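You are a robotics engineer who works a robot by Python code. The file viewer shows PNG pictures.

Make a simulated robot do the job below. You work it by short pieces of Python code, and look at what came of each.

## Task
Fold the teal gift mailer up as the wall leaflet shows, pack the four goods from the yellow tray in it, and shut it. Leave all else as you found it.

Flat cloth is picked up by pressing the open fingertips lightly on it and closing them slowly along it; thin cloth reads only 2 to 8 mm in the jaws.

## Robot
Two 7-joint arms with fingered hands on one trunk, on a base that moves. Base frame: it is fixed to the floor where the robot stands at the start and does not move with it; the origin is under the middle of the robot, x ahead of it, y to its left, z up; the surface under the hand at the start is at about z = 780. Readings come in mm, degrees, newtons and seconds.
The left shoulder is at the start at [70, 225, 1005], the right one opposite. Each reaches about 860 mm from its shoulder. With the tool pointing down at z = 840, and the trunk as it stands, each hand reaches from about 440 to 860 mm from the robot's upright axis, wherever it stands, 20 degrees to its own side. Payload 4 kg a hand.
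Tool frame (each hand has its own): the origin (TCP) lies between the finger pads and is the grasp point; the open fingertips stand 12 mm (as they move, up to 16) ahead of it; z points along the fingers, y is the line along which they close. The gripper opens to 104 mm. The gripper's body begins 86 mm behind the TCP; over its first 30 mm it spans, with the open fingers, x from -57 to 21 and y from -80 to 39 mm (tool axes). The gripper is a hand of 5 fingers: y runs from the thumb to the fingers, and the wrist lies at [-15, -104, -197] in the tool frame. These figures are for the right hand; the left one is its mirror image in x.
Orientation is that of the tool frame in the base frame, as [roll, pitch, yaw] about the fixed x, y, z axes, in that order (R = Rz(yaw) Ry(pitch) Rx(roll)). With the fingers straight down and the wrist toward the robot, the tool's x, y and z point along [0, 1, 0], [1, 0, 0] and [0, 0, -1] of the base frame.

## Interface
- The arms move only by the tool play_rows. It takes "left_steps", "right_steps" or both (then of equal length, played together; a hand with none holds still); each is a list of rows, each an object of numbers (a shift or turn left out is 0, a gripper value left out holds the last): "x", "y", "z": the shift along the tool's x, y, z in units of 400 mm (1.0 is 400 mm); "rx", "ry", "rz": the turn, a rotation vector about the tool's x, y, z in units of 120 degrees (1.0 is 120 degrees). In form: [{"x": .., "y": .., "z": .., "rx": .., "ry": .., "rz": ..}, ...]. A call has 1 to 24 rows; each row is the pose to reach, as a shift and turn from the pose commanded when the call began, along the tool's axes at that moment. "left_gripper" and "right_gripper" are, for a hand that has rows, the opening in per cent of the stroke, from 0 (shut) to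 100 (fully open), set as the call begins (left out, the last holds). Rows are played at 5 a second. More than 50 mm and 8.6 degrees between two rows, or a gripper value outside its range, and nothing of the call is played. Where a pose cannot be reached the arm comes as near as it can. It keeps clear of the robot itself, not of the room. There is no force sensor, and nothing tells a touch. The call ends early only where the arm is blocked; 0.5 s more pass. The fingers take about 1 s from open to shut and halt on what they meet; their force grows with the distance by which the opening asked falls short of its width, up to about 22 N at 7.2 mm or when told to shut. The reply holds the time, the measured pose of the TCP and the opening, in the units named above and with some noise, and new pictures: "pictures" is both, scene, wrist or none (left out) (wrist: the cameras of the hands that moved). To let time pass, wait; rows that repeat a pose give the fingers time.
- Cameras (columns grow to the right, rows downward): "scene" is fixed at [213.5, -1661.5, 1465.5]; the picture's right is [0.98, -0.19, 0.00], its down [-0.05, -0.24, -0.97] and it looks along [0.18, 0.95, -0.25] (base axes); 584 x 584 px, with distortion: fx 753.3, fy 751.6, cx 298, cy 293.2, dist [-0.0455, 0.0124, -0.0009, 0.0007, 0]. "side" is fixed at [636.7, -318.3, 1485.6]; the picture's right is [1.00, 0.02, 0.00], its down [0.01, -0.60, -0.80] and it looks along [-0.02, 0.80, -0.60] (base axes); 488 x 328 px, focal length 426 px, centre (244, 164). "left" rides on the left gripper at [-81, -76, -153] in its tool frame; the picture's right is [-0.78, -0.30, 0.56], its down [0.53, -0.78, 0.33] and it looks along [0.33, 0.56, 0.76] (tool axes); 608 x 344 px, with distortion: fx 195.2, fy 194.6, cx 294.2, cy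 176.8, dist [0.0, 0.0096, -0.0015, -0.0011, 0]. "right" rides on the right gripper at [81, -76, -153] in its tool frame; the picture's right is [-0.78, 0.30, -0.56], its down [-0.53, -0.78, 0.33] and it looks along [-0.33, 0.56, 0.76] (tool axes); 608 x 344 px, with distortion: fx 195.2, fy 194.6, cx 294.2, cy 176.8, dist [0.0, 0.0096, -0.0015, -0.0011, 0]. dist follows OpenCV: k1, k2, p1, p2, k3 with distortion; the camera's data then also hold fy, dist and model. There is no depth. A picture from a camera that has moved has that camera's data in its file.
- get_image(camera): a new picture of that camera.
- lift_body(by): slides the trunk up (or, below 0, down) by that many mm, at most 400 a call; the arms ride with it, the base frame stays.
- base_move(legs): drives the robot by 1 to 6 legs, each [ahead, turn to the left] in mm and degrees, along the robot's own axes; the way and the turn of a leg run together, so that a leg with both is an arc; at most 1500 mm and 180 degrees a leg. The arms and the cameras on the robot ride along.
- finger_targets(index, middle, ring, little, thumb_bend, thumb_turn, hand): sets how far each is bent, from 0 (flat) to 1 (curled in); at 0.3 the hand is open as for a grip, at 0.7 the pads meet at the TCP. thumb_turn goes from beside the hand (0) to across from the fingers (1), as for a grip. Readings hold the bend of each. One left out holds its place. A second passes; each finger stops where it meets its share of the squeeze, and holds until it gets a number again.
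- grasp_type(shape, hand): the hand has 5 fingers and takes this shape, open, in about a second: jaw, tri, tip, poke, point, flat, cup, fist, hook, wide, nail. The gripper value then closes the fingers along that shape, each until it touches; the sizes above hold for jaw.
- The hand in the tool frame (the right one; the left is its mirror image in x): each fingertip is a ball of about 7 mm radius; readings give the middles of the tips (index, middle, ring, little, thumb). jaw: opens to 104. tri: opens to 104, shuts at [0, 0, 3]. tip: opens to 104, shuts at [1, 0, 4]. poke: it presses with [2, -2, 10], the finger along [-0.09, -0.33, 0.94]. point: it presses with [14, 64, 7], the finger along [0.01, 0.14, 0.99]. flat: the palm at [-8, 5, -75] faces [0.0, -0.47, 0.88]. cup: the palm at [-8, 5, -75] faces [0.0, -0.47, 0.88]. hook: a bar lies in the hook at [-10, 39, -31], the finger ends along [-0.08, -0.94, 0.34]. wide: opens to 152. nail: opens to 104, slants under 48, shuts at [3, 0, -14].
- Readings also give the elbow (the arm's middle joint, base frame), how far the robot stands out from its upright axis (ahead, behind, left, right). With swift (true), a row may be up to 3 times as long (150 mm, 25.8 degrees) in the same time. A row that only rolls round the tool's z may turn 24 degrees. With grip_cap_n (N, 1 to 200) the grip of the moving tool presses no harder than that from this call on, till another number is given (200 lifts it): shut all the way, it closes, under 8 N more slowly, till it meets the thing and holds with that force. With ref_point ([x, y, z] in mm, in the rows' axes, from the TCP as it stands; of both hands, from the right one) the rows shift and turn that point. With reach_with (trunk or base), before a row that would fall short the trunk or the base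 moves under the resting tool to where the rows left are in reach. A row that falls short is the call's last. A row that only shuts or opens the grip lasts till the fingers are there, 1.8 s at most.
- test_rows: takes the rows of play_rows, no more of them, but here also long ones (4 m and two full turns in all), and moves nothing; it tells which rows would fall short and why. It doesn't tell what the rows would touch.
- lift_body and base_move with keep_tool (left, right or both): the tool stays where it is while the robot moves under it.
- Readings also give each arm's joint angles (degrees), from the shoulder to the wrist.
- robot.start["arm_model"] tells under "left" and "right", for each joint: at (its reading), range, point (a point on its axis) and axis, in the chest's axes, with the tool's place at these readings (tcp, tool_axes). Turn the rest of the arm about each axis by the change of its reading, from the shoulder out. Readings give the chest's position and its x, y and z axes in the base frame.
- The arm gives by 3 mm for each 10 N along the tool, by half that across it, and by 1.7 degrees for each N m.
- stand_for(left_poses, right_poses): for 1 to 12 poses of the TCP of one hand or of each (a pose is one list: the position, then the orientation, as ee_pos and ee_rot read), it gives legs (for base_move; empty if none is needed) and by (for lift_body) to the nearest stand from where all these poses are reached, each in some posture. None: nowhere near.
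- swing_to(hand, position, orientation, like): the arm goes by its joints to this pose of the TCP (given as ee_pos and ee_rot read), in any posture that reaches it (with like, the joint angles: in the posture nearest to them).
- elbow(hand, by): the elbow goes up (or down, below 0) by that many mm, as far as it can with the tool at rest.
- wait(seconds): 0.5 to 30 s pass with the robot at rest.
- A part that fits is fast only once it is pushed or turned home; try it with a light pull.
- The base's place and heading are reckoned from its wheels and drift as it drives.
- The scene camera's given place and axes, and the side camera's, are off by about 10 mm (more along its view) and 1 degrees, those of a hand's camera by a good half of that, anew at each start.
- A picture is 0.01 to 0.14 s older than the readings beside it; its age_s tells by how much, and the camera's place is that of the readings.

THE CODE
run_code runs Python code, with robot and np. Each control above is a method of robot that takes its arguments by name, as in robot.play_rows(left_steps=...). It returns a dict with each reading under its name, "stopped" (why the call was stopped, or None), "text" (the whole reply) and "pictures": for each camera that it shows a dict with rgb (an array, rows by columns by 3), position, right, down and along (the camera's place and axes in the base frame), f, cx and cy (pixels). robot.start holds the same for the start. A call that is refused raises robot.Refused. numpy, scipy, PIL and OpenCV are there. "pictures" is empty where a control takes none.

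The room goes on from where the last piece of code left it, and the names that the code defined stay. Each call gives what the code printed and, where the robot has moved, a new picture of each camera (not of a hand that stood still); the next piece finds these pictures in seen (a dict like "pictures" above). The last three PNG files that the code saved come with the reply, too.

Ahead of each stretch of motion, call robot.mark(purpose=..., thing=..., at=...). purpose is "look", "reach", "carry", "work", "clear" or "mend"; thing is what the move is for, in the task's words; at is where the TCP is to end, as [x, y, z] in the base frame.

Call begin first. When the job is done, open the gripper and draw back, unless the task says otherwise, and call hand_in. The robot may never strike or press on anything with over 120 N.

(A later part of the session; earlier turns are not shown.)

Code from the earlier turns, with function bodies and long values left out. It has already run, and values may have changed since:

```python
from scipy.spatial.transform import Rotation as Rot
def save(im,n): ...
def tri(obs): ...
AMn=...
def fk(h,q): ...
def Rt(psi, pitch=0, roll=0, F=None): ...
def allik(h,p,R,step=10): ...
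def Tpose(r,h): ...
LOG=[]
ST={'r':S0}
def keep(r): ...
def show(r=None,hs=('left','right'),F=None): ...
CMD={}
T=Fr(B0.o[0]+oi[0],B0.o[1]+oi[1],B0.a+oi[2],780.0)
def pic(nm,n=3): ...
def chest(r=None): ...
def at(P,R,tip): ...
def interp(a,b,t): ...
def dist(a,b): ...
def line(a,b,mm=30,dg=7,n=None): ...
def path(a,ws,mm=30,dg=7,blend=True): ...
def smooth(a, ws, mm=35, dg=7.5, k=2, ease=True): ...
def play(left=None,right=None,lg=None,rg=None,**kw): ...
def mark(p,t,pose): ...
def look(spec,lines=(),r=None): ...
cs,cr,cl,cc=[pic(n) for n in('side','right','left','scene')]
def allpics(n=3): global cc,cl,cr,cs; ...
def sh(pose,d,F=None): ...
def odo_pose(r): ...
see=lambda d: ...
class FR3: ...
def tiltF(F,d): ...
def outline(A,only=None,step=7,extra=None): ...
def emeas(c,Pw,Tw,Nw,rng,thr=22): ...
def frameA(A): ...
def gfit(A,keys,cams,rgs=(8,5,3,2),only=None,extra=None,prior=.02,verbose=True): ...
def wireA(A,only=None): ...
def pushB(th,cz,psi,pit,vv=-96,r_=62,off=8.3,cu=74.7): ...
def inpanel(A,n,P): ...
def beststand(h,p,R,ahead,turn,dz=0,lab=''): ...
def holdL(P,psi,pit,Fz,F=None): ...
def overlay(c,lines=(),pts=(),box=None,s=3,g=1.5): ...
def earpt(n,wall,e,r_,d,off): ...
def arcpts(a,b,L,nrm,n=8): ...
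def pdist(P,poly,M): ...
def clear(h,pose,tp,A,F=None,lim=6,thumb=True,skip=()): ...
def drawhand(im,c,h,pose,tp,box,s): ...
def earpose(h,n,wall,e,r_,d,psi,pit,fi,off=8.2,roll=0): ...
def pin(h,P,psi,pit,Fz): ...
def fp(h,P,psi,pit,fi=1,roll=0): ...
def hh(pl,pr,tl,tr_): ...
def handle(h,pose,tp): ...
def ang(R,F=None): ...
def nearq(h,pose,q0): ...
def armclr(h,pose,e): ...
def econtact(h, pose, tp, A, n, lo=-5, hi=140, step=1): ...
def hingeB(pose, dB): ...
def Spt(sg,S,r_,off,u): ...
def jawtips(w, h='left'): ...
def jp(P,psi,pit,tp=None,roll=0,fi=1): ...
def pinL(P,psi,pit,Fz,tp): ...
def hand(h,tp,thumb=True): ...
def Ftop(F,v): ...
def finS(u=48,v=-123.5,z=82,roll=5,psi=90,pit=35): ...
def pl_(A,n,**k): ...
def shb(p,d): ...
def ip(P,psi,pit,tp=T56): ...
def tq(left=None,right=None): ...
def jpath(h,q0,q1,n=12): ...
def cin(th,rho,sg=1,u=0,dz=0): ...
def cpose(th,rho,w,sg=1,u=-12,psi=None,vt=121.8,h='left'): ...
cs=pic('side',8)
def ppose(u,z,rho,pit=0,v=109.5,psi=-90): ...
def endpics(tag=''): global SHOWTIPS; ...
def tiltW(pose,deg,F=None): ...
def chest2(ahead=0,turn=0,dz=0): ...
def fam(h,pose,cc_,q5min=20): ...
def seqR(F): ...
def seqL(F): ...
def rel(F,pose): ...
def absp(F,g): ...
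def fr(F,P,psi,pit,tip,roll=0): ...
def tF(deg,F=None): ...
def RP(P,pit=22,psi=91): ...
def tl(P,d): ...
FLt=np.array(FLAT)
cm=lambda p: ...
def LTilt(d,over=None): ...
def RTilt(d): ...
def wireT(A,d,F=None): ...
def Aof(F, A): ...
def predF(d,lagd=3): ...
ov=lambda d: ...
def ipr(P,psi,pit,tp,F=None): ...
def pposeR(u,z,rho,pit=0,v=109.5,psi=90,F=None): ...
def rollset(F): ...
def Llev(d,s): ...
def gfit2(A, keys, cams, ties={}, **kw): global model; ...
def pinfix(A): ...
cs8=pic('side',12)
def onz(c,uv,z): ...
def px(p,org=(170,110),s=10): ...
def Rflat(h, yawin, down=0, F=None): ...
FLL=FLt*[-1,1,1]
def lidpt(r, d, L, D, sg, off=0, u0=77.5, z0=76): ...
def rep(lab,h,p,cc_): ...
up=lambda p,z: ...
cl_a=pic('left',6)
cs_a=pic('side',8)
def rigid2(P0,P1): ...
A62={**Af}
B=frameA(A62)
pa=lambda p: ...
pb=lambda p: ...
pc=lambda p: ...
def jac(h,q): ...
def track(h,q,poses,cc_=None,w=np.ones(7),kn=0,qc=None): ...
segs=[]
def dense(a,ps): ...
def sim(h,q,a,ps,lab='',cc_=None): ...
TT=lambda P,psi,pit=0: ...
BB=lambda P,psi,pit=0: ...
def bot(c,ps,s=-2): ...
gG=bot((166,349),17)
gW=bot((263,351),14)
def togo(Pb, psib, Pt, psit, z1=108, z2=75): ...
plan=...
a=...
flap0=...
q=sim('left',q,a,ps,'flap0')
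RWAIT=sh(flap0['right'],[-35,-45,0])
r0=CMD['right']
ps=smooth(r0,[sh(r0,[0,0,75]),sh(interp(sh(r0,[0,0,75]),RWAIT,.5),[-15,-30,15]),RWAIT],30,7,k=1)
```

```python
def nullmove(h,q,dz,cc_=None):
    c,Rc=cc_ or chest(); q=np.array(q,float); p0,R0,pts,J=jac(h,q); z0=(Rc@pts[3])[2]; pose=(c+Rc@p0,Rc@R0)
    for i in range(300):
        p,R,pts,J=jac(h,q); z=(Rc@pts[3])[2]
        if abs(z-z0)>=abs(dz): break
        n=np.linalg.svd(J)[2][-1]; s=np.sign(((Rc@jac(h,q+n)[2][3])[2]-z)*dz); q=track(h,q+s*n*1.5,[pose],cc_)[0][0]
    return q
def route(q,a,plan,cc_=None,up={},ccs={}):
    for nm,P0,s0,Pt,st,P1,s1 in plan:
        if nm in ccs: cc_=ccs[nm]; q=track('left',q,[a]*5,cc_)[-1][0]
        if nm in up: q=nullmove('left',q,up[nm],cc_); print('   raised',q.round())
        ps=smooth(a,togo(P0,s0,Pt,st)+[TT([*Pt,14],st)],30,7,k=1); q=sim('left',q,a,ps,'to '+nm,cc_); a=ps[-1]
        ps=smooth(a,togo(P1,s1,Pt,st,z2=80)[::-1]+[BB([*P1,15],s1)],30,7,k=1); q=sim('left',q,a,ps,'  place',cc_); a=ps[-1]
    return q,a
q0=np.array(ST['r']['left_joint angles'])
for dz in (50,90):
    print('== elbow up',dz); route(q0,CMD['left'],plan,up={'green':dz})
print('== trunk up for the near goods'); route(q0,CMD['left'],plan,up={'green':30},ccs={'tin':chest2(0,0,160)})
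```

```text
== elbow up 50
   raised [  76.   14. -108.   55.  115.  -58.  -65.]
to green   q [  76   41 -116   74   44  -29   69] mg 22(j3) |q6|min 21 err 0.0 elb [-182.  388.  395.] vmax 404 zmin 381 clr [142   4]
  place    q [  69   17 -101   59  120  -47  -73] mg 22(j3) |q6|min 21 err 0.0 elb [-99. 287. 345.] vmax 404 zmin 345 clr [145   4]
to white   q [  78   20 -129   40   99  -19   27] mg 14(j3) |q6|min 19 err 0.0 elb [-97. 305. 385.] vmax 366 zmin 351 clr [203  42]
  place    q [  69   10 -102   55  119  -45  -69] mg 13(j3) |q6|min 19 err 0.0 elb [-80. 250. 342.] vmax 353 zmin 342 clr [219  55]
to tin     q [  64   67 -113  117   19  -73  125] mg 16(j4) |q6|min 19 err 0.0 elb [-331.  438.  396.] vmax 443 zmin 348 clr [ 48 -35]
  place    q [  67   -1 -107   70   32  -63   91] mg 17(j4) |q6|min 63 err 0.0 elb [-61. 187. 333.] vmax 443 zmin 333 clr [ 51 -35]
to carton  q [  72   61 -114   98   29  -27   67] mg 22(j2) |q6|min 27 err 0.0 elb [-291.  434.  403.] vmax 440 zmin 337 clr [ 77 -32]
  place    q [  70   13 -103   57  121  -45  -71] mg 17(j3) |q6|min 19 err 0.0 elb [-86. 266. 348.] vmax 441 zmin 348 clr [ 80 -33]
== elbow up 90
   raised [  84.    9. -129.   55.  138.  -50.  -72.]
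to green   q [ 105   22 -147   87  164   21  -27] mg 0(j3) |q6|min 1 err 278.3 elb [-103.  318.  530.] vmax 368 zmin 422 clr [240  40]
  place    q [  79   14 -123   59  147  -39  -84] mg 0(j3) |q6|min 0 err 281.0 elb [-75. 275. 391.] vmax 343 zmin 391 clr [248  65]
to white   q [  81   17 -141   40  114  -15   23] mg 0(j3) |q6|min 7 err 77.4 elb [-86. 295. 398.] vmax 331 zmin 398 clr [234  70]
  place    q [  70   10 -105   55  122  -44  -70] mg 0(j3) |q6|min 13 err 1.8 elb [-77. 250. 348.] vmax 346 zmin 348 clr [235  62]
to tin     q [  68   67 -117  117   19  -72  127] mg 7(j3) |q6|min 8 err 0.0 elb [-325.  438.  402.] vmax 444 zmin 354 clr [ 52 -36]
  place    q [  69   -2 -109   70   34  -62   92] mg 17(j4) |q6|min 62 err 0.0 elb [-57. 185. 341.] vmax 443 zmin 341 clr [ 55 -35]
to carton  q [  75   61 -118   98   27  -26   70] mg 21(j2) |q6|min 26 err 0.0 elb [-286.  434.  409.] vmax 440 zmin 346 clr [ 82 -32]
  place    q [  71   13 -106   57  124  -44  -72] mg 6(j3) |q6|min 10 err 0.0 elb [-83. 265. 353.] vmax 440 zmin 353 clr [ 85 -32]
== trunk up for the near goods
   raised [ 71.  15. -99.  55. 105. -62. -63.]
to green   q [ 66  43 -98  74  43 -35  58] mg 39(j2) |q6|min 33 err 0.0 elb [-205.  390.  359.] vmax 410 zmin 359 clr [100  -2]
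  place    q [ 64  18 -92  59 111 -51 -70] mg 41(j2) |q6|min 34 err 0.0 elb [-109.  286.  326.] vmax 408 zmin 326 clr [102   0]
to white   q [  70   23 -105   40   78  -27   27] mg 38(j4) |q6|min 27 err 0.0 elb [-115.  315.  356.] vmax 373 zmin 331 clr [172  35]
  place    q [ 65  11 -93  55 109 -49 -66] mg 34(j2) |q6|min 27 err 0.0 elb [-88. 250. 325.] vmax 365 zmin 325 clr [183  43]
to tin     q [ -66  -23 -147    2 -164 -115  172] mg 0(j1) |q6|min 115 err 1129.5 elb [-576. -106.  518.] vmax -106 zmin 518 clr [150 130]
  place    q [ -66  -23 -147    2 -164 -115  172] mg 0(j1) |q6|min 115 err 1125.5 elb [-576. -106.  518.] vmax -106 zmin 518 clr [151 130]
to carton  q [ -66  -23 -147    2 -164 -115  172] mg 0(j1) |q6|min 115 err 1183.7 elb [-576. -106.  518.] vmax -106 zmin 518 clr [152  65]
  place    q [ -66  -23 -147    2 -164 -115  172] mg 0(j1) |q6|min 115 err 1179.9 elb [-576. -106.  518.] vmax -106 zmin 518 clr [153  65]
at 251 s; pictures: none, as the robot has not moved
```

```python
def scan(lab,h,p,cc_=None):
    c2,R2=cc_ or chest(); s=[(m,q,T.l(c2+R2@e)) for m,q,e in allik(h,R2.T@(p[0]-c2),R2.T@p[1],step=15) if q[5]<0]
    print(lab); 
    for m,q,e in sorted(s,key=lambda x:x[2][2]):
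        if m>8: print('    ',round(m),q.round().astype(int),e.round())
scan('green','left',TT([*gG,14],17)); scan('tin','left',TT([-81.5,366,14],65)); scan('carton','left',TT([41,338,14],5)); scan('place-90','left',BB([-14,25,30],-90)); scan('placeTin','left',BB([-7,-62,14],0))
for dz in (-60,-110,-160):
    print('== elbow',dz); route(q0,CMD['left'],plan,up={'green':dz})
```

```text
green
     30 [ 25   7   3  74  10 -63  -7] [-220.  205.  177.]
     21 [ 27  -2  15  74   2 -64 -18] [-198.  165.  178.]
     39 [ 26  16  -9  74  17 -61   3] [-236.  248.  186.]
     13 [ 30 -10  28  74  -5 -64 -28] [-172.  128.  190.]
     47 [ 28  24 -22  74  23 -58  13] [-245.  289.  206.]
     55 [ 33  32 -37  74  29 -54  23] [-248.  326.  234.]
     61 [ 41  38 -53  74  35 -49  33] [-242.  356.  268.]
     65 [ 51  42 -72  74  39 -43  44] [-229.  377.  307.]
     55 [ 63  43 -92  74  43 -37  55] [-211.  389.  348.]
     35 [  74   42 -112   74   44  -31   67] [-187.  389.  388.]
     16 [  84   37 -131   74   43  -24   81] [-160.  378.  424.]
tin
     17 [ -8  -6  20 117 -18 -74  25] [-370.   84.  136.]
     27 [-11   6  12 117 -14 -78  38] [-408.  140.  139.]
     27 [-13  19   3 117  -9 -80  51] [-435.  201.  155.]
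     27 [-12  31  -5 117  -4 -82  64] [-448.  262.  183.]
     27 [-10  43 -15 117   2 -82  77] [-447.  319.  221.]
     27 [ -2  55 -29 117   7 -81  90] [-432.  368.  265.]
     27 [ 13  64 -51 117  12 -79 103] [-403.  406.  314.]
     27 [ 43  69 -87 117  16 -76 116] [-363.  430.  364.]
     23 [  74   65 -124  117   20  -72  129] [-314.  439.  411.]
carton
     24 [  8   1  21  98  19 -76 -35] [-295.  148.  141.]
     34 [  5  11  11  98  25 -72 -24] [-330.  197.  145.]
     14 [ 13  -9  32  98  12 -79 -46] [-254.  106.  150.]
     45 [  4  22   1  98  30 -66 -13] [-356.  248.  162.]
     46 [  5  33  -9  98  35 -60  -2] [-371.  299.  190.]
     46 [  9  44 -22  98  38 -53  10] [-375.  345.  227.]
     46 [ 17  53 -38  98  40 -46  22] [-366.  384.  272.]
     46 [ 33  61 -62  98  39 -38  35] [-347.  413.  321.]
     46 [ 55  63 -92  98  35 -31  52] [-317.  430.  370.]
     25 [  78   60 -122   98   25  -25   73] [-280.  434.  416.]
place-90
     16 [ 36  -7 -16  60  40 -88 -77] [-143.  138.  213.]
     9 [ 35 -14  -3  60  27 -92 -83] [-140.  102.  215.]
     23 [ 39   0 -29  60  52 -82 -71] [-142.  175.  219.]
     28 [ 43   5 -42  60  64 -76 -67] [-137.  208.  235.]
     33 [ 49  10 -56  60  76 -69 -64] [-129.  236.  257.]
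     36 [ 55  13 -71  60  89 -61 -63] [-117.  257.  285.]
     38 [ 62  15 -85  60 102 -53 -64] [-103.  270.  317.]
     37 [  70   14 -101   60  117  -46  -68] [-88. 273. 350.]
     29 [  77   12 -115   60  135  -40  -74] [-73. 267. 383.]
placeTin
     13 [ 30 -10 -48  70 -10 -71  47] [-170.  102.  191.]
     18 [ 36  -5 -60  70  -1 -72  56] [-149.  137.  208.]
     21 [ 44  -2 -72  70   8 -71  66] [-125.  163.  233.]
     23 [ 52   0 -84  70  17 -69  75] [-101.  181.  265.]
     23 [ 61   0 -97  70  26 -66  84] [-78. 188. 301.]
     21 [  69   -2 -109   70   34  -62   92] [-57. 185. 340.]
     18 [  76   -5 -121   70   42  -56  100] [-41. 171. 378.]
     13 [  83  -10 -133   70   49  -50  108] [-31. 147. 413.]
== elbow -60
   raised [ 51.   9. -50.  55.  63. -84. -66.]
to green   q [ 29  25 -24  74  24 -58  14] mg 29(j6) |q6|min 58 err 0.0 elb [-246.  293.  208.] vmax 322 zmin 208 clr [50 77]
  place    q [ 43  10 -44  59  69 -74 -70] mg 33(j2) |q6|min 59 err 0.0 elb [-146.  230.  236.] vmax 315 zmin 209 clr [56 77]
to white   q [ 49  14 -30  40  30 -46   3] mg 33(j2) |q6|min 46 err 0.0 elb [-139.  266.  266.] vmax 297 zmin 237 clr [108  70]
  place    q [ 45   3 -47  55  67 -71 -67] mg 26(j2) |q6|min 48 err 0.0 elb [-128.  198.  240.] vmax 290 zmin 240 clr [119  70]
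to tin     q [-13  29  -3 117  -5 -81  61] mg 16(j4) |q6|min 72 err 0.0 elb [-447.  250.  177.] vmax 313 zmin 177 clr [51 95]
  place    q [ 30 -10 -49  70 -10 -71  48] mg 12(j6) |q6|min 71 err 0.0 elb [-169.  105.  192.] vmax 266 zmin 155 clr [ 89 130]
to carton  q [  7  39 -16  98  37 -56   5] mg 13(j2) |q6|min 56 err 0.0 elb [-374.  326.  210.] vmax 338 zmin 177 clr [18 65]
  place    q [ 44   6 -47  57  68 -72 -68] mg 29(j2) |q6|min 57 err 0.0 elb [-135.  213.  239.] vmax 345 zmin 212 clr [12 63]
== elbow -110
   raised [ 41.  -8.  -9.  55.  22. -99. -81.]
to green   q [ 28  -7  23  74  -2 -64 -24] mg 8(j6) |q6|min 64 err 0.0 elb [-182.  141.  185.] vmax 150 zmin 185 clr [233  77]
  place    q [ 35 -11  -3  59  30 -92 -86] mg 11(j6) |q6|min 66 err 0.0 elb [-145.  122.  209.] vmax 140 zmin 185 clr [233  77]
to white   q [ 47  -2  19  40  -3 -50 -20] mg 11(j2) |q6|min 50 err 0.0 elb [-113.  193.  254.] vmax 193 zmin 210 clr [231  70]
  place    q [ 36 -15  -5  55  27 -88 -83] mg 6(j2) |q6|min 52 err 0.0 elb [-136.   95.  218.] vmax 191 zmin 215 clr [232  70]
to tin     q [  2 -23  36 117 -23 -67   4] mg 0(j2) |q6|min 67 err 0.5 elb [-292.   12.  157.] vmax 94 zmin 153 clr [151 130]
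  place    q [ 20 -21 -29  70 -26 -66  31] mg 0(j2) |q6|min 66 err 5.2 elb [-199.   33.  185.] vmax 33 zmin 157 clr [151 130]
to carton  q [  5  15   8  98  26 -70 -20] mg 0(j2) |q6|min 68 err 1.0 elb [-339.  212.  149.] vmax 222 zmin 145 clr [110  65]
  place    q [ 38  -2 -27  57  51 -81 -74] mg 21(j2) |q6|min 71 err 0.0 elb [-142.  168.  218.] vmax 233 zmin 150 clr [109  65]
== elbow -160
   raised [ 41.  -8.  -9.  55.  22. -99. -81.]
to green   q [ 28  -7  23  74  -2 -64 -24] mg 8(j6) |q6|min 64 err 0.0 elb [-182.  141.  185.] vmax 150 zmin 185 clr [233  77]
  place    q [ 35 -11  -3  59  30 -92 -86] mg 11(j6) |q6|min 66 err 0.0 elb [-145.  122.  209.] vmax 140 zmin 185 clr [233  77]
to white   q [ 47  -2  19  40  -3 -50 -20] mg 11(j2) |q6|min 50 err 0.0 elb [-113.  193.  254.] vmax 193 zmin 210 clr [231  70]
  place    q [ 36 -15  -5  55  27 -88 -83] mg 6(j2) |q6|min 52 err 0.0 elb [-136.   95.  218.] vmax 191 zmin 215 clr [232  70]
to tin     q [  2 -23  36 117 -23 -67   4] mg 0(j2) |q6|min 67 err 0.5 elb [-292.   12.  157.] vmax 94 zmin 153 clr [151 130]
  place    q [ 20 -21 -29  70 -26 -66  31] mg 0(j2) |q6|min 66 err 5.2 elb [-199.   33.  185.] vmax 33 zmin 157 clr [151 130]
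to carton  q [  5  15   8  98  26 -70 -20] mg 0(j2) |q6|min 68 err 1.0 elb [-339.  212.  149.] vmax 222 zmin 145 clr [110  65]
  place    q [ 38  -2 -27  57  51 -81 -74] mg 21(j2) |q6|min 71 err 0.0 elb [-142.  168.  218.] vmax 233 zmin 150 clr [109  65]
at 251 s; pictures: none, as the robot has not moved
```

```python
l0,r0=CMD['left'],CMD['right']
Lup=BB([-16,116,112],-80,-6); Rup=BB([-24,-116,112],82,2)
ls=[l0]+smooth(l0,[sh(l0,[0,1,45]),Lup],30,7,k=1); rs=[r0]+smooth(r0,[sh(r0,[0,-1,45]),Rup],30,7,k=1); print(len(ls),len(rs))
for h,S_ in(('left',ls),('right',rs)):
    print(h,[clear(h,p,jawtips(44,h),{**A62,'Tr':90,'Ir':90},lim=5) for p in S_[1:]])
ql=sim('left',ST['r']['left_joint angles'],l0,ls,'up'); qr=sim('right',ST['r']['right_joint angles'],r0,rs,'up')
LG=TT([*gG,80],17); qlg=nearq('left',LG,np.array([28,20,-14,78,20,-64,8]))[1]; print(qlg.round())
for p,e in jpath('left',ql,qlg,9): print(B.l(p[0]).round(),ang(p[1]),T.l(e).round(),armclr('left',p,e),clear('left',p,jawtips(50),A62,lim=25))
scan('wait','right',RWAIT)
for like in ([-5,20,0,98,110,-48,5],):
    qrw=nearq('right',RWAIT,np.array(like))[1]; print(qrw.round())
    for p,e in jpath('right',qr,qrw,9): print(B.l(p[0]).round(),T.l(e).round(),clear('right',p,jawtips(44,'right'),A62,lim=40))
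```

```text
6 5
left [[], [], [], [], []]
right [[], [], [], []]
up         q [ 66  30 -78  79  91 -62 -44] mg 37(j2) |q6|min 62 err 0.0 elb [-145.  343.  350.] vmax 343 zmin 328 clr [146  65]
up         q [ 67  49 -85  91 102 -47 -47] mg 53(j4) |q6|min 47 err 0.0 elb [  67. -465.  375.] vmax -404 zmin 341
[ 29.  20. -12.  83.  20. -71.   7.]
[-16. 116. 112.] [-80.  -6.   0.] [-145.  343.  350.] (146, 65) []
[ -0. 112. 117.] [-73.5  -4.9   1.8] [-150.  336.  329.] (134, 72) []
[ 16. 117. 121.] [-65.6  -3.5   3.1] [-156.  328.  309.] (124, 80) ['L:l6 9', 'Dl:l7 10']
[ 33. 129. 124.] [-56.6  -1.8   3.6] [-164.  320.  289.] (114, 88) ['L:r5 -1', 'Dl:l6 -8']
[ 47. 151. 124.] [-46.5  -0.3   3.5] [-174.  311.  269.] (106, 97) ['L:m4 6', 'Dl:r2 -10']
[ 58. 182. 121.] [-35.3   0.8   2.8] [-186.  302.  250.] (101, 106) ['Dl:m1 -10']
[ 63. 222. 112.] [-23.1   1.3   1.7] [-200.  293.  233.] (98, 115) ['Dl:i2 20']
[ 60. 270.  98.] [-10.1   1.    0.6] [-216.  283.  216.] (98, 104) []
[ 47. 324.  80.] [ 3.5  0.  -0. ] [-233.  273.  201.] (102, 77) []
wait
     28 [  1   5  26  95  91 -69   9] [-175. -341.  138.]
     19 [  7  -4  37  95  82 -80   8] [-163. -284.  139.]
     38 [ -3  15  16  95 102 -58   7] [-178. -398.  148.]
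     11 [ 14 -12  48  95  72 -91   5] [-141. -232.  152.]
     49 [ -5  26   7  95 114 -47   3] [-170. -451.  168.]
     33 [ -6  36  -4  95 131 -37  -6] [-153. -497.  198.]
     10 [ -3  47 -16  95 154 -30 -22] [-128. -534.  235.]
     17 [  19   65  -56   95 -147  -32  -67] [ -59. -567.  321.]
     38 [  45   68  -90   95 -126  -40  -81] [ -20. -561.  363.]
     23 [  70   65 -124   95 -111  -50  -89] [  18. -541.  402.]
[ -5.  22.  10.  95. 110. -50.   5.]
[ -24. -116.  112.] [  67. -465.  375.] ['efr:i8 37', 'Sr:m8 33', 'Tr:m8 29', 'Ir:m8 29']
[-37. -65. 128.] [  60. -453.  340.] ['Tr:t10 38', 'Ir:t10 38']
[-46. -29. 149.] [  45. -444.  304.] []
[-49.  -9. 172.] [  24. -437.  270.] []
[-46.  -9. 192.] [  -5. -433.  237.] []
[-38. -27. 204.] [ -39. -431.  209.] []
[-30. -64. 206.] [ -80. -430.  186.] []
[ -27. -119.  197.] [-125. -432.  169.] []
[ -35. -188.  177.] [-174. -434.  160.] []
at 251 s; pictures: none, as the robot has not moved
```

```python
Lup=BB([-8,235,108],-38,-2); Rup=(B.w([-45,-215,150]),interp(BB([0,0,0],90),RWAIT,.55)[1])
ls=[l0]+smooth(l0,[sh(l0,[0,1,45]),BB([-16,120,106],-78,-6),Lup],32,7.5,k=1); rs=[r0]+smooth(r0,[sh(r0,[0,-1,45]),BB([-24,-120,108],82,2),Rup],32,7.8,k=1); print(len(ls),len(rs))
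for h,S_ in(('left',ls),('right',rs)):
    print(h,[clear(h,p,jawtips(48,h),{**A62,'Tr':90,'Ir':90},lim=8) for p in S_[1:]])
ql=sim('left',ST['r']['left_joint angles'],l0,ls,'up'); qr=sim('right',ST['r']['right_joint angles'],r0,rs,'up')
for p,e in jpath('left',ql,qlg,7): print(B.l(p[0]).round(),ang(p[1]),T.l(e).round(),armclr('left',p,e),clear('left',p,jawtips(50),A62,lim=35))
for p,e in jpath('right',qr,qrw,7): print(B.l(p[0]).round(),T.l(e).round(),clear('right',p,jawtips(44,'right'),A62,lim=40))
```

```text
11 13
left [[], [], [], [], [], [], [], [], [], []]
right [[], [], [], [], [], [], [], [], [], [], [], []]
up         q [ 61  49 -77  92  72 -47  -2] mg 37(j2) |q6|min 47 err 0.0 elb [-237.  405.  359.] vmax 405 zmin 328 clr [82  3]
up         q [ 41  63 -64  78 159 -55 -58] mg 5(j5) |q6|min 48 err 0.0 elb [ -10. -544.  345.] vmax -404 zmin 341
[ -8. 235. 108.] [-38.  -2.   0.] [-237.  405.  359.] (82, 3) []
[ 21. 221. 123.] [-36.3   1.1   3. ] [-225.  389.  332.] (67, 19) ['Dl:m4 26']
[ 46. 218. 136.] [-32.2   3.9   4.6] [-218.  370.  305.] (58, 38) ['Dl:i5 14']
[ 64. 228. 141.] [-25.9   5.8   4.8] [-215.  349.  277.] (56, 59) ['Dl:i3 23']
[ 73. 251. 135.] [-17.5   6.2   3.7] [-217.  325.  250.] (63, 83) []
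[ 68. 285. 115.] [-7.5  4.4  1.8] [-223.  300.  225.] (79, 98) []
[ 47. 324.  80.] [ 3.5  0.  -0. ] [-233.  273.  201.] (102, 77) []
[ -45. -215.  150.] [ -10. -544.  345.] []
[ -49. -161.  162.] [ -14. -524.  308.] []
[ -51. -125.  176.] [ -28. -504.  270.] []
[ -48. -108.  190.] [ -52. -486.  234.] []
[ -42. -113.  197.] [ -85. -468.  203.] []
[ -35. -140.  194.] [-126. -451.  178.] []
[ -35. -188.  177.] [-174. -434.  160.] []
at 251 s; pictures: none, as the robot has not moved
```

```python
ls=[l0]+smooth(l0,[sh(l0,[0,1,45]),BB([-16,120,106],-80,-6),BB([2,235,108],-38,-2),LG],32,7.5,k=1)
rs=[r0]+smooth(r0,[sh(r0,[0,-1,45]),BB([-24,-120,108],82,2),(B.w([-38,-175,150]),interp(BB([0,0,0],90),RWAIT,.5)[1]),RWAIT],32,8.2,k=1); print(len(ls),len(rs))
for h,S_ in(('left',ls),('right',rs)):
    print(h,[x for x in [clear(h,p,jawtips(50,h),{**A62,'Tr':90,'Ir':90},lim=10) for p in S_[1:]] if x])
q=nullmove('left',ST['r']['left_joint angles'],-72); print(q.round()); q=sim('left',q,l0,ls,'green'); route(q,LG,[('green',(47,324),3.5,gG,17,(-14,58),-90)]+plan[1:])
for dz in(-70,-100):
    q=nullmove('right',ST['r']['right_joint angles'],dz); print(q.round()); sim('right',q,r0,rs,'wait')
```

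```text
17 19
left []
right []
[ 48.   7. -42.  55.  55. -88. -68.]
green      q [ 29  21 -13  83  20 -71   8] mg 22(j6) |q6|min 71 err 0.0 elb [-234.  276.  202.] vmax 292 zmin 202 clr [81 77]
to green   q [ 26  19 -14  74  19 -60   7] mg 41(j6) |q6|min 60 err 0.0 elb [-240.  263.  192.] vmax 280 zmin 192 clr [94 77]
  place    q [ 41   7 -37  59  62 -78 -72] mg 28(j6) |q6|min 61 err 0.0 elb [-149.  213.  226.] vmax 282 zmin 193 clr [91 77]
to white   q [ 47  11 -20  40  23 -48  -1] mg 29(j6) |q6|min 48 err 0.0 elb [-136.  252.  258.] vmax 272 zmin 227 clr [129  70]
  place    q [ 42   1 -39  55  60 -75 -69] mg 24(j2) |q6|min 49 err 0.0 elb [-132.  182.  230.] vmax 266 zmin 230 clr [139  70]
to tin     q [-12  16   6 117 -10 -80  47] mg 16(j4) |q6|min 76 err 0.0 elb [-429.  185.  150.] vmax 265 zmin 150 clr [104 130]
  place    q [ 25 -14 -41  70 -17 -70  40] mg 8(j2) |q6|min 70 err 0.0 elb [-184.   75.  185.] vmax 200 zmin 140 clr [119 130]
to carton  q [  4  28  -4  98  33 -63  -6] mg 8(j2) |q6|min 63 err 0.0 elb [-365.  275.  175.] vmax 286 zmin 158 clr [62 65]
  place    q [ 41   3 -38  57  61 -76 -70] mg 26(j2) |q6|min 64 err 0.0 elb [-139.  195.  228.] vmax 296 zmin 176 clr [57 65]
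[ 46.  31. -54.  72.  83. -72. -60.]
wait       q [ -4  44 -12  95 147 -32 -17] mg 17(j5) |q6|min 32 err 0.0 elb [-136. -525.  225.] vmax -393 zmin 225
[ 39.  26. -39.  72.  72. -80. -62.]
wait       q [ -5  27   5  95 116 -45   2] mg 33(j6) |q6|min 45 err 0.0 elb [-169. -458.  172.] vmax -372 zmin 172
at 251 s; pictures: none, as the robot has not moved
```

```python
mark('reach','green bottle in the yellow tray',LG)
r=keep(robot.elbow(hand='left',by=-68)); show(hs=('left',))
r=keep(robot.elbow(hand='right',by=-100)); show()
for h in CMD: print(h,dist(CMD[h],Tpose(r,h)))
q=sim('left',r['left_joint angles'],l0,ls,'green'); sim('right',r['right_joint angles'],r0,rs,'wait')
```

```text
t 252.5 stopped None
left tcp [ -9.4 109.6  29.6] lag [-0.2  0.5  0.6] rot [ 0.1 -0.5  0.7] grip 6.2 bend [0.68, 0.67, 0.69, 0.71, 0.69, 1.0] 
   tips [[-16.9, 100.4, 23.3], [0.2, 100.3, 21.4], [18.2, 98.6, 25.8], [33.7, 98.2, 36.0], [-9.6, 119.1, 29.2]] 
   q [50.7, 9.3, -50.5, 54.8, 62.9, -84.2, -65.6] elb [-257.  282.  266.]
t 254.0 stopped None
left tcp [ -9.4 109.6  29.6] lag [-0.2  0.5  0.6] rot [ 0.2 -0.5  0.7] grip 6.2 bend [0.68, 0.67, 0.69, 0.71, 0.69, 1.0] 
   tips [[-16.9, 100.4, 23.3], [0.2, 100.4, 21.4], [18.2, 98.6, 25.8], [33.7, 98.2, 36.0], [-9.6, 119.1, 29.2]] 
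   q [50.7, 9.4, -50.5, 54.9, 62.9, -84.3, -65.5] elb [-257.  281.  266.]
right tcp [ -14.2 -108.7   33.9] lag [1.3 1.  0.6] rot [0.2 0.4 0.6] grip 4.4 bend [0.7, 0.7, 0.7, 0.71, 0.67, 1.0] 
   tips [[-20.8, -100.5, 30.7], [-3.5, -100.5, 28.1], [13.8, -100.8, 31.1], [28.9, -102.1, 42.3], [-13.7, -119.7, 31.7]] 
   q [40.2, 27.0, -42.5, 71.6, 74.9, -78.1, -61.6] elb [-258. -347.  244.]
left (np.float64(0.814937282399131), np.float64(0.8452365148055502))
right (np.float64(1.7032820861678468), np.float64(0.7116541047246931))
green      q [ 31  28 -23  83  26 -68  17] mg 26(j6) |q6|min 68 err 0.0 elb [-243.  312.  222.] vmax 328 zmin 222 clr [43 77]
wait       q [ -6  32   1  95 123 -41  -2] mg 35(j6) |q6|min 41 err 0.0 elb [-162. -478.  184.] vmax -377 zmin 184
at 254 s; pictures: scene, side
```

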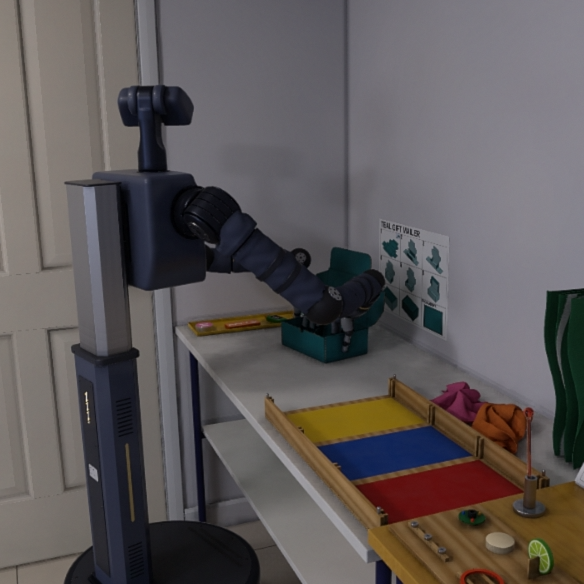

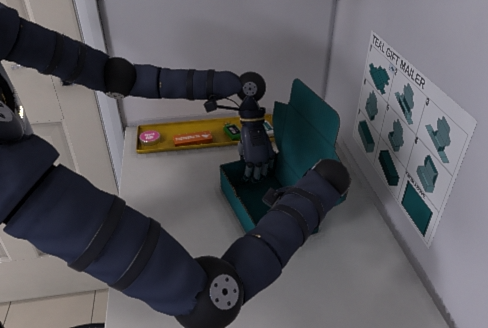

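```python
ls=[l0]+ls; rs=[r0]+rs
t=tq(left=ls,right=rs); print(t)
if 'every row' in t:
    mark('reach','green bottle in the yellow tray',LG)
    r=play(left=ls,right=rs,lg=36,rg=33,grip_cap_n=200); show(F=T); allpics(); cl=pic('left',6)
    A63=gfit({**A62,'Tr':90,'Ir':90},['u','v','yaw','B'],[cs,cc],rgs=(5,3,2))
    SHOWTIPS=False
    look([('side',(190,60,370,260),5,2.2),('left',None,2,1.5)],[])
```

```text
every row is in reach
t 259.7 stopped None
left tcp [163.4 345.2  80.1] lag [-3.2 -1.9  0.1] rot [ 0.4 -0.1  0.4] grip 53.4 bend [0.49, 0.49, 0.49, 0.49, 0.51, 1.0] 
   tips [[197.9, 349.8, 76.8], [192.7, 365.1, 76.0], [188.7, 382.6, 80.9], [186.2, 396.4, 93.6], [128.9, 335.0, 77.7]] 
   q [30.5, 28.2, -23.0, 84.4, 25.1, -67.8, 17.2] elb [-244.  312.  223.]
right tcp [ 207.5 -170.4  171.6] lag [ 1.5 -0.6 -5.1] rot [-0.1  0.3  0.4] grip 49.3 bend [0.5, 0.51, 0.51, 0.51, 0.51, 1.0] 
   tips [[238.8, -161.4, 177.5], [237.2, -161.4, 160.4], [239.6, -166.0, 144.4], [242.9, -177.0, 128.3], [174.2, -173.4, 172.2]] 
   q [-5.1, 31.2, 1.2, 93.5, 122.4, -42.4, -1.6] elb [-158. -475.  180.]
u=196.0±0.4 v=21.6±0.5 yaw=12.6±0.1 B=84.9±0.1 n [114, 97] med 0.28
at 260 s; pictures: scene, right, left, side, a.png, b.png
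```

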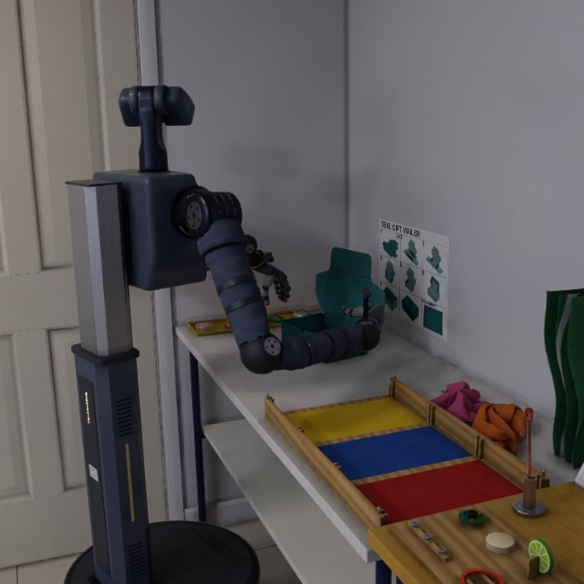

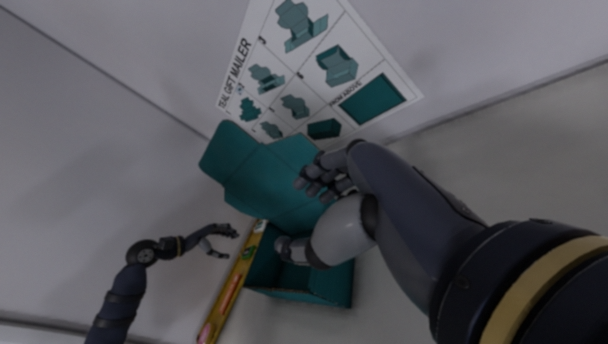

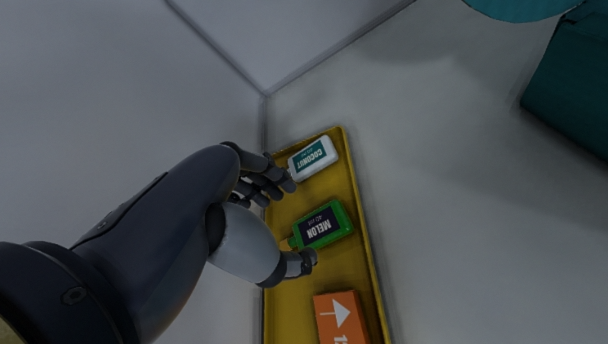

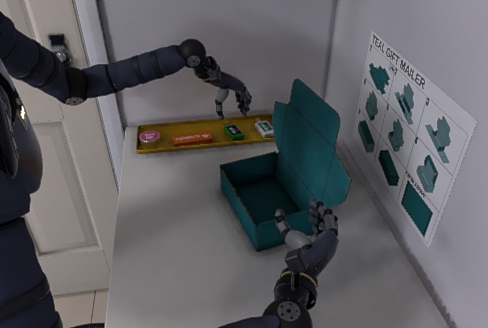

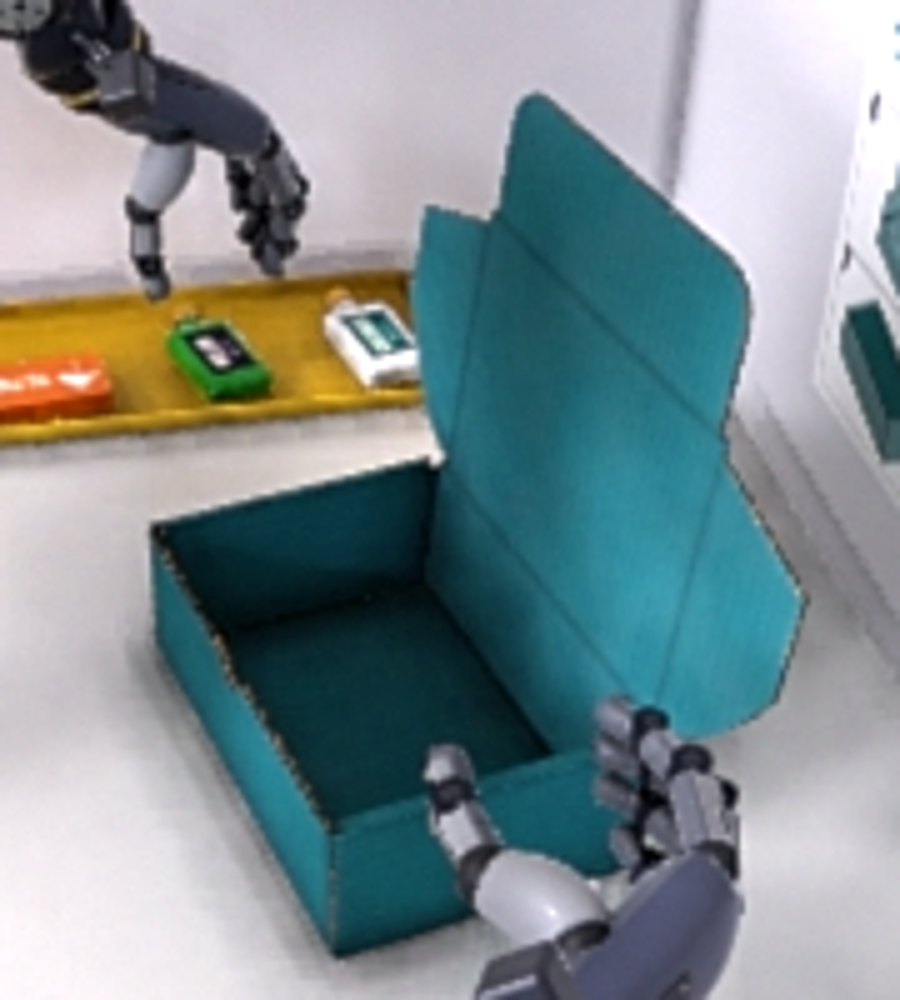

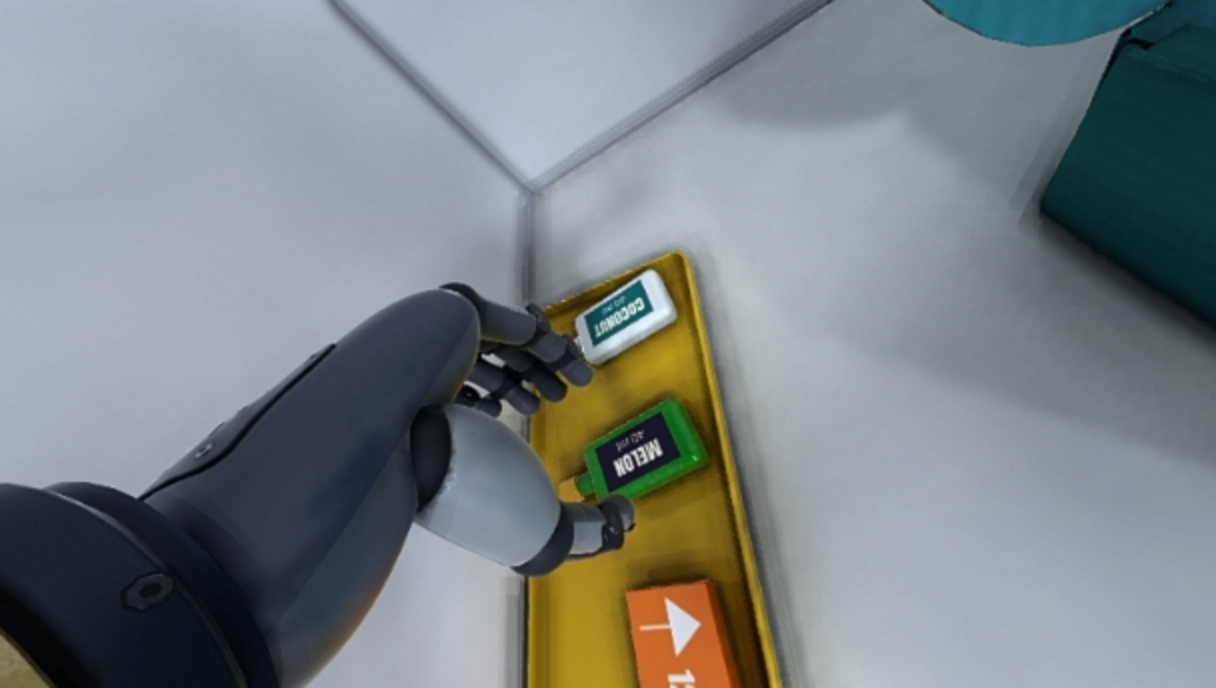

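```python
B=frameA(A63); cl_b=cl
save(overlay(cl_b,[],[],(265,118,375,262),8,1.7),'a.png')
```

```text
at 260 s; pictures: a.png
```

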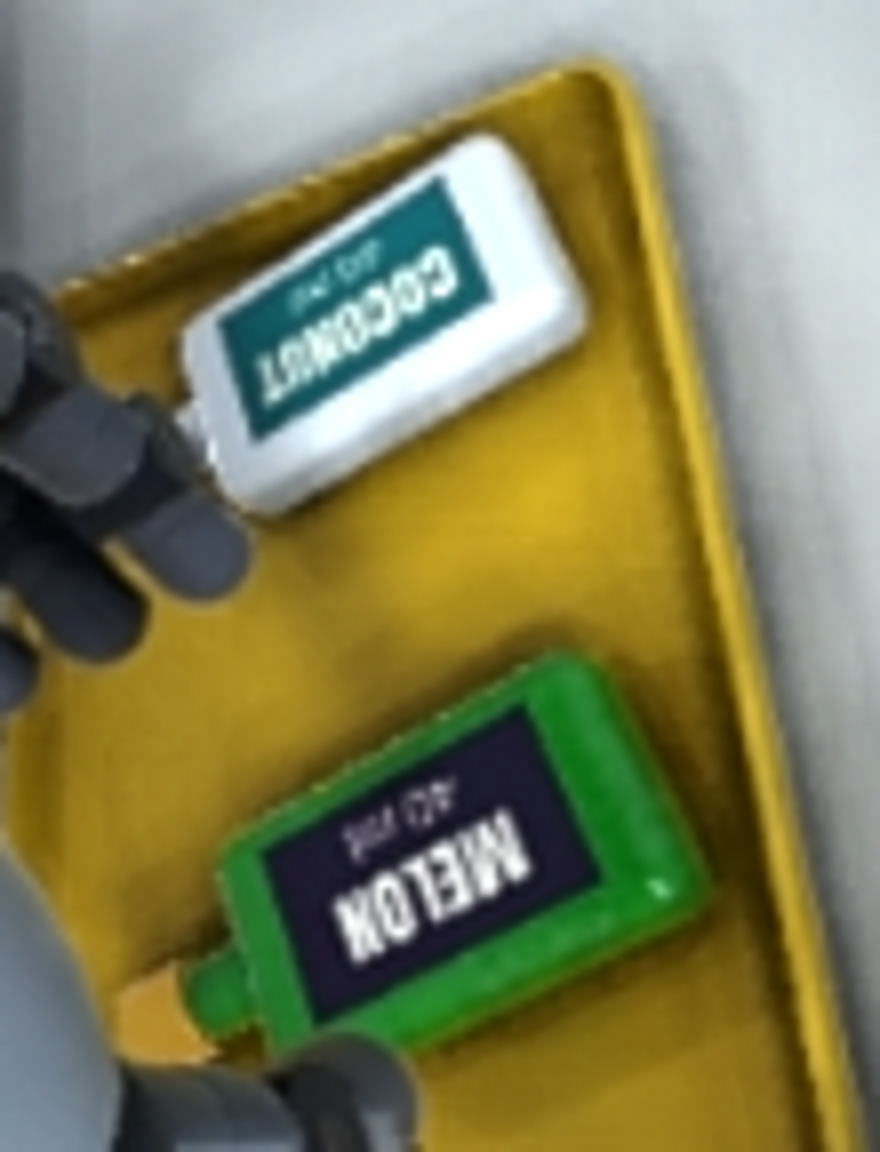

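```python
pd=lambda p:px(p,(265,118),8)
LAB={'green':([(316,1028),(262,850),(527,703),(602,882)],[(140,292),(285,250),(400,385),(262,428)]),'white':([(254,442),(219,320),(443,176),(494,297)],[(680,232),(825,197),(940,330),(800,367)])}
for nm,(a,b) in LAB.items():
    Q=np.array([T.l(tri([(cl_b,pd(x)),(cs8,pc(y))])[0]) for x,y in zip(a,b)]); print(nm,Q.round(1).tolist(),Q.mean(0).round(1))
    for z in(19,22):
        Q=onz(cl_b,pd(a),z); print('  z',z,Q.mean(0).round(1),'yaw',(np.degrees(np.arctan2(*((Q[0]+Q[1]-Q[2]-Q[3])[[1,0]])))-90).round(1),np.linalg.norm(Q-np.roll(Q,1,0),axis=1).round(1))
print('green outline',onz(cl_b,pd([(600,670),(690,850),(400,727),(225,870)]),18).round(1).tolist(),onz(cl_b,pd([(560,990),(115,1010)]),8).round(1).tolist())
print('rim',onz(cl_b,pd([(100,275),(400,140),(560,72),(680,330),(800,900)]),11.5).round(1).tolist())
print('carton',onz(cl_b,px([(627,592),(708,580)],(0,0),2),17).round(1).tolist())
```

```text
green [[146.5, 371.8, 19.4], [173.3, 377.4, 22.0], [186.5, 330.5, 22.3], [160.9, 324.5, 19.8]] [166.8 351.   20.9]
  z 19 [167.9 352.1  19. ] yaw 16.2 [49.2 28.5 49.4 28. ]
  z 22 [167.3 350.6  22. ] yaw 16.2 [48.5 28.1 48.7 27.6]
white [[244.1, 374.4, 20.6], [271.3, 380.0, 21.3], [281.8, 332.6, 21.6], [255.8, 327.2, 20.3]] [263.3 353.5  20.9]
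  z 19 [264.9 354.7  19. ] yaw 12.6 [49.3 27.9 49.  27.7]
  z 22 [262.8 353.1  22. ] yaw 12.6 [48.5 27.5 48.3 27.3]
green outline [[191.0, 320.6, 18.0], [163.7, 312.3, 18.0], [189.5, 353.6, 18.0], [173.1, 387.3, 18.0]] [[149.4, 337.6, 8.0], [155.8, 417.9, 8.0]]
rim [[300.6, 415.0, 11.5], [301.2, 344.2, 11.5], [300.6, 312.4, 11.5], [243.7, 301.2, 11.5], [156.1, 301.0, 11.5]]
carton [[96.7, 366.4, 17.0], [102.0, 321.3, 17.0]]
at 260 s; pictures: none, as the robot has not moved
```

```python
def cmp_(p,lag,F=None): return (p[0]-(F or T).R@np.array(lag,float),p[1])
gG=bot((167.2,351.1),16.2,-3); GP=cmp_(TT([*gG,15],16.2),[-2.8,-1.7,0])
dn=smooth(CMD['left'],[(GP[0]+[0,0,35],GP[1]),GP],22,7,k=1)
PA=BB([-17,56,14],-90)
cr_=smooth(GP,[(GP[0]+[0,0,50],GP[1]),BB([6,245,106],-32),BB([-15,110,112],-80),BB([-17,56,100],-90),BB([-17,56,30],-90)],34,7.8,k=1)+[BB([-17,56,19],-90),PA]
print(len(dn),len(cr_),[x for x in [clear('left',p,jawtips(40),A63,lim=6) for p in cr_] if x]); print([B.l(p[0]).round().tolist() for p in cr_])
sim('left',ST['r']['left_joint angles'],CMD['left'],dn+cr_,'green')
mark('reach','green bottle in the yellow tray',GP)
r=play(left=dn); show(hs=('left',),F=T)
r=play(left=[GP]*2,lg=0,grip_cap_n=12); show(hs=('left',),F=T)
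look([('left',(200,120,420,300),5,1.7)],[])
```

```text
4 19 [['floor:i8 1', 'table:i8 3']]
[[47.0, 326.0, 33.0], [45.0, 321.0, 64.0], [36.0, 304.0, 76.0], [28.0, 287.0, 85.0], [19.0, 270.0, 93.0], [10.0, 253.0, 102.0], [5.0, 234.0, 106.0], [1.0, 213.0, 107.0], [-2.0, 192.0, 108.0], [-5.0, 171.0, 109.0], [-9.0, 151.0, 110.0], [-12.0, 130.0, 111.0], [-15.0, 105.0, 110.0], [-16.0, 73.0, 103.0], [-17.0, 56.0, 79.0], [-17.0, 56.0, 46.0], [-17.0, 56.0, 30.0], [-17.0, 56.0, 19.0], [-17.0, 56.0, 14.0]]
green      q [ 43  10 -45  59  70 -74 -71] mg 33(j2) |q6|min 57 err 0.0 elb [-146.  232.  236.] vmax 327 zmin 212 clr [42 73]
t 261.0 stopped None
left tcp [167.7 350.   15.9] lag [-3.1  0.1  0.9] rot [ 0.5 -0.2  0.7] grip 53.8 bend [0.49, 0.49, 0.49, 0.49, 0.51, 1.0] 
   tips [[202.2, 354.2, 12.6], [197.2, 369.6, 11.8], [193.3, 387.1, 16.8], [190.9, 401.0, 29.5], [134.4, 339.3, 12.2]] 
   q [28.7, 25.7, -24.2, 74.5, 23.9, -57.2, 14.4] elb [-246.  298.  212.]
t 261.9 stopped None
left tcp [167.9 349.7  16.3] lag [-3.  -0.3  1.3] rot [ 0.5 -0.2  0.7] grip 38.5 bend [0.56, 0.57, 0.57, 0.6, 0.53, 1.0] 
   tips [[193.4, 350.9, 12.1], [187.2, 367.0, 12.5], [182.3, 382.9, 17.0], [178.1, 397.2, 29.9], [139.8, 340.9, 12.5]] 
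   q [28.8, 25.7, -24.2, 74.6, 24.0, -57.4, 14.4] elb [-246.  298.  212.]
at 262 s; pictures: scene, left, side, a.png
```

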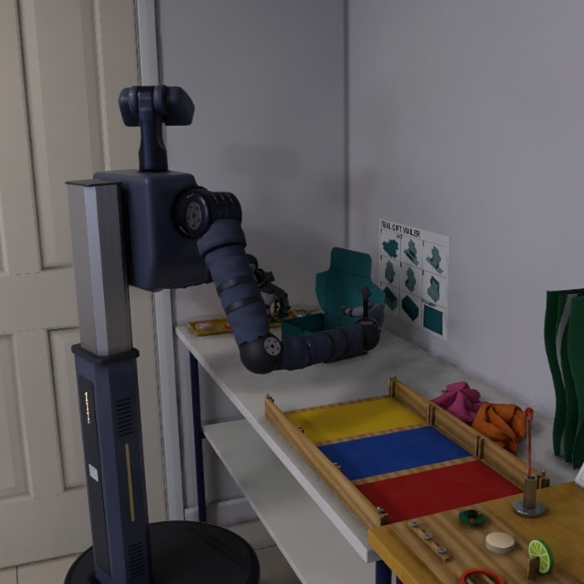

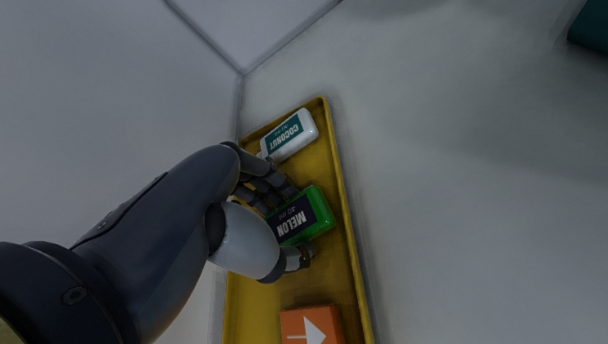

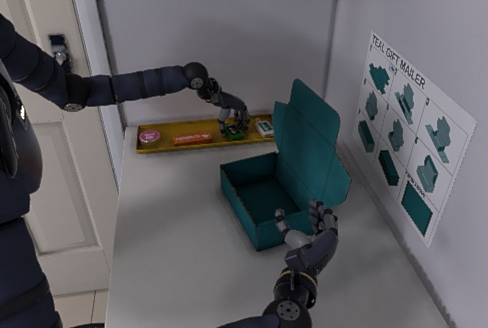

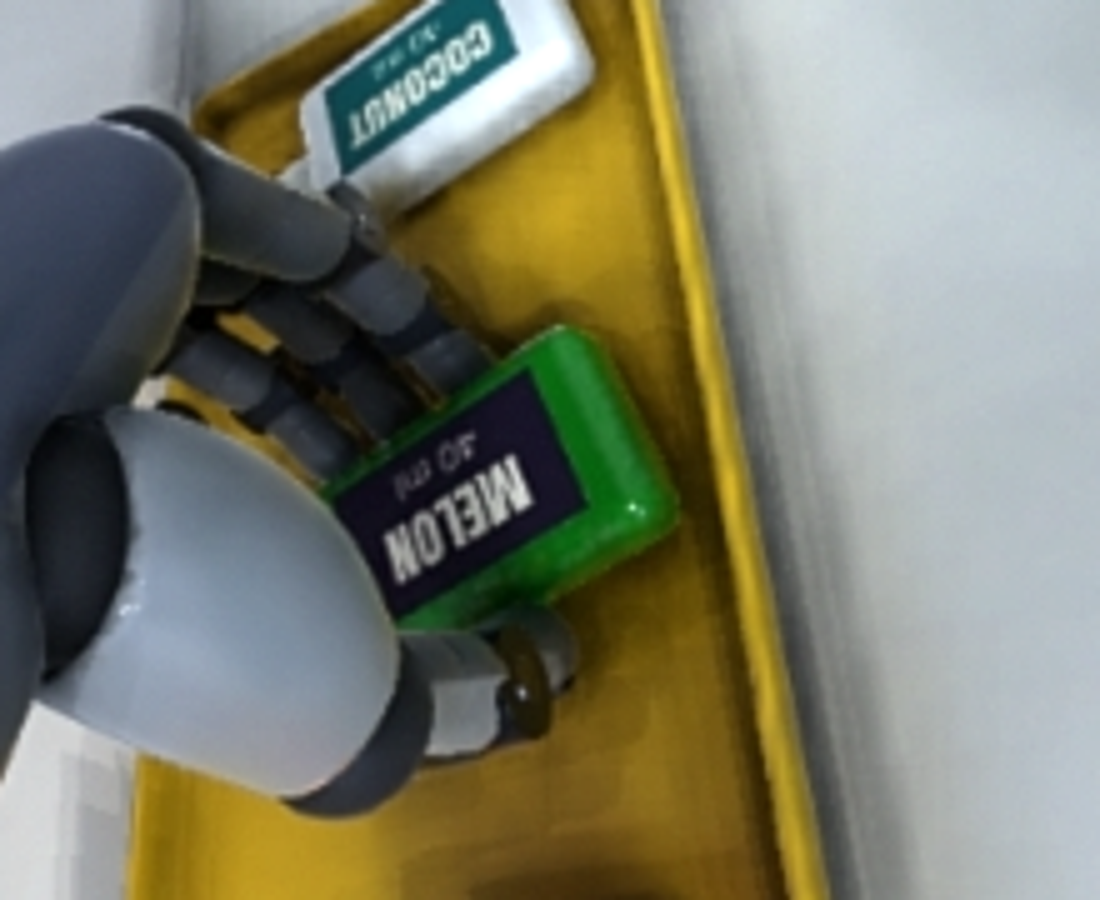

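```python
PA=BB([-17,56,14.5],-90); cr_[-1]=PA
mark('carry','green bottle into the mailer',PA)
r=play(left=cr_); show(hs=('left',))
look([('left',(180,80,450,320),4,2.2),('side',(210,120,330,260),7,2.5)],[])
```

```text
t 266.1 stopped None
left tcp [-17.4  55.1  15.1] lag [-0.4 -0.9  0.6] rot [ 0.4 -0.6  0.5] grip 34.8 bend [0.58, 0.57, 0.58, 0.62, 0.55, 1.0] 
   tips [[-23.0, 32.3, 11.3], [-5.8, 32.4, 11.3], [10.3, 32.4, 15.3], [24.5, 34.7, 28.4], [-17.2, 84.9, 12.7]] 
   q [42.9, 10.3, -45.5, 60.6, 69.0, -73.5, -69.6] elb [-290.  284.  237.]
at 266 s; pictures: scene, left, side, a.png, b.png
```

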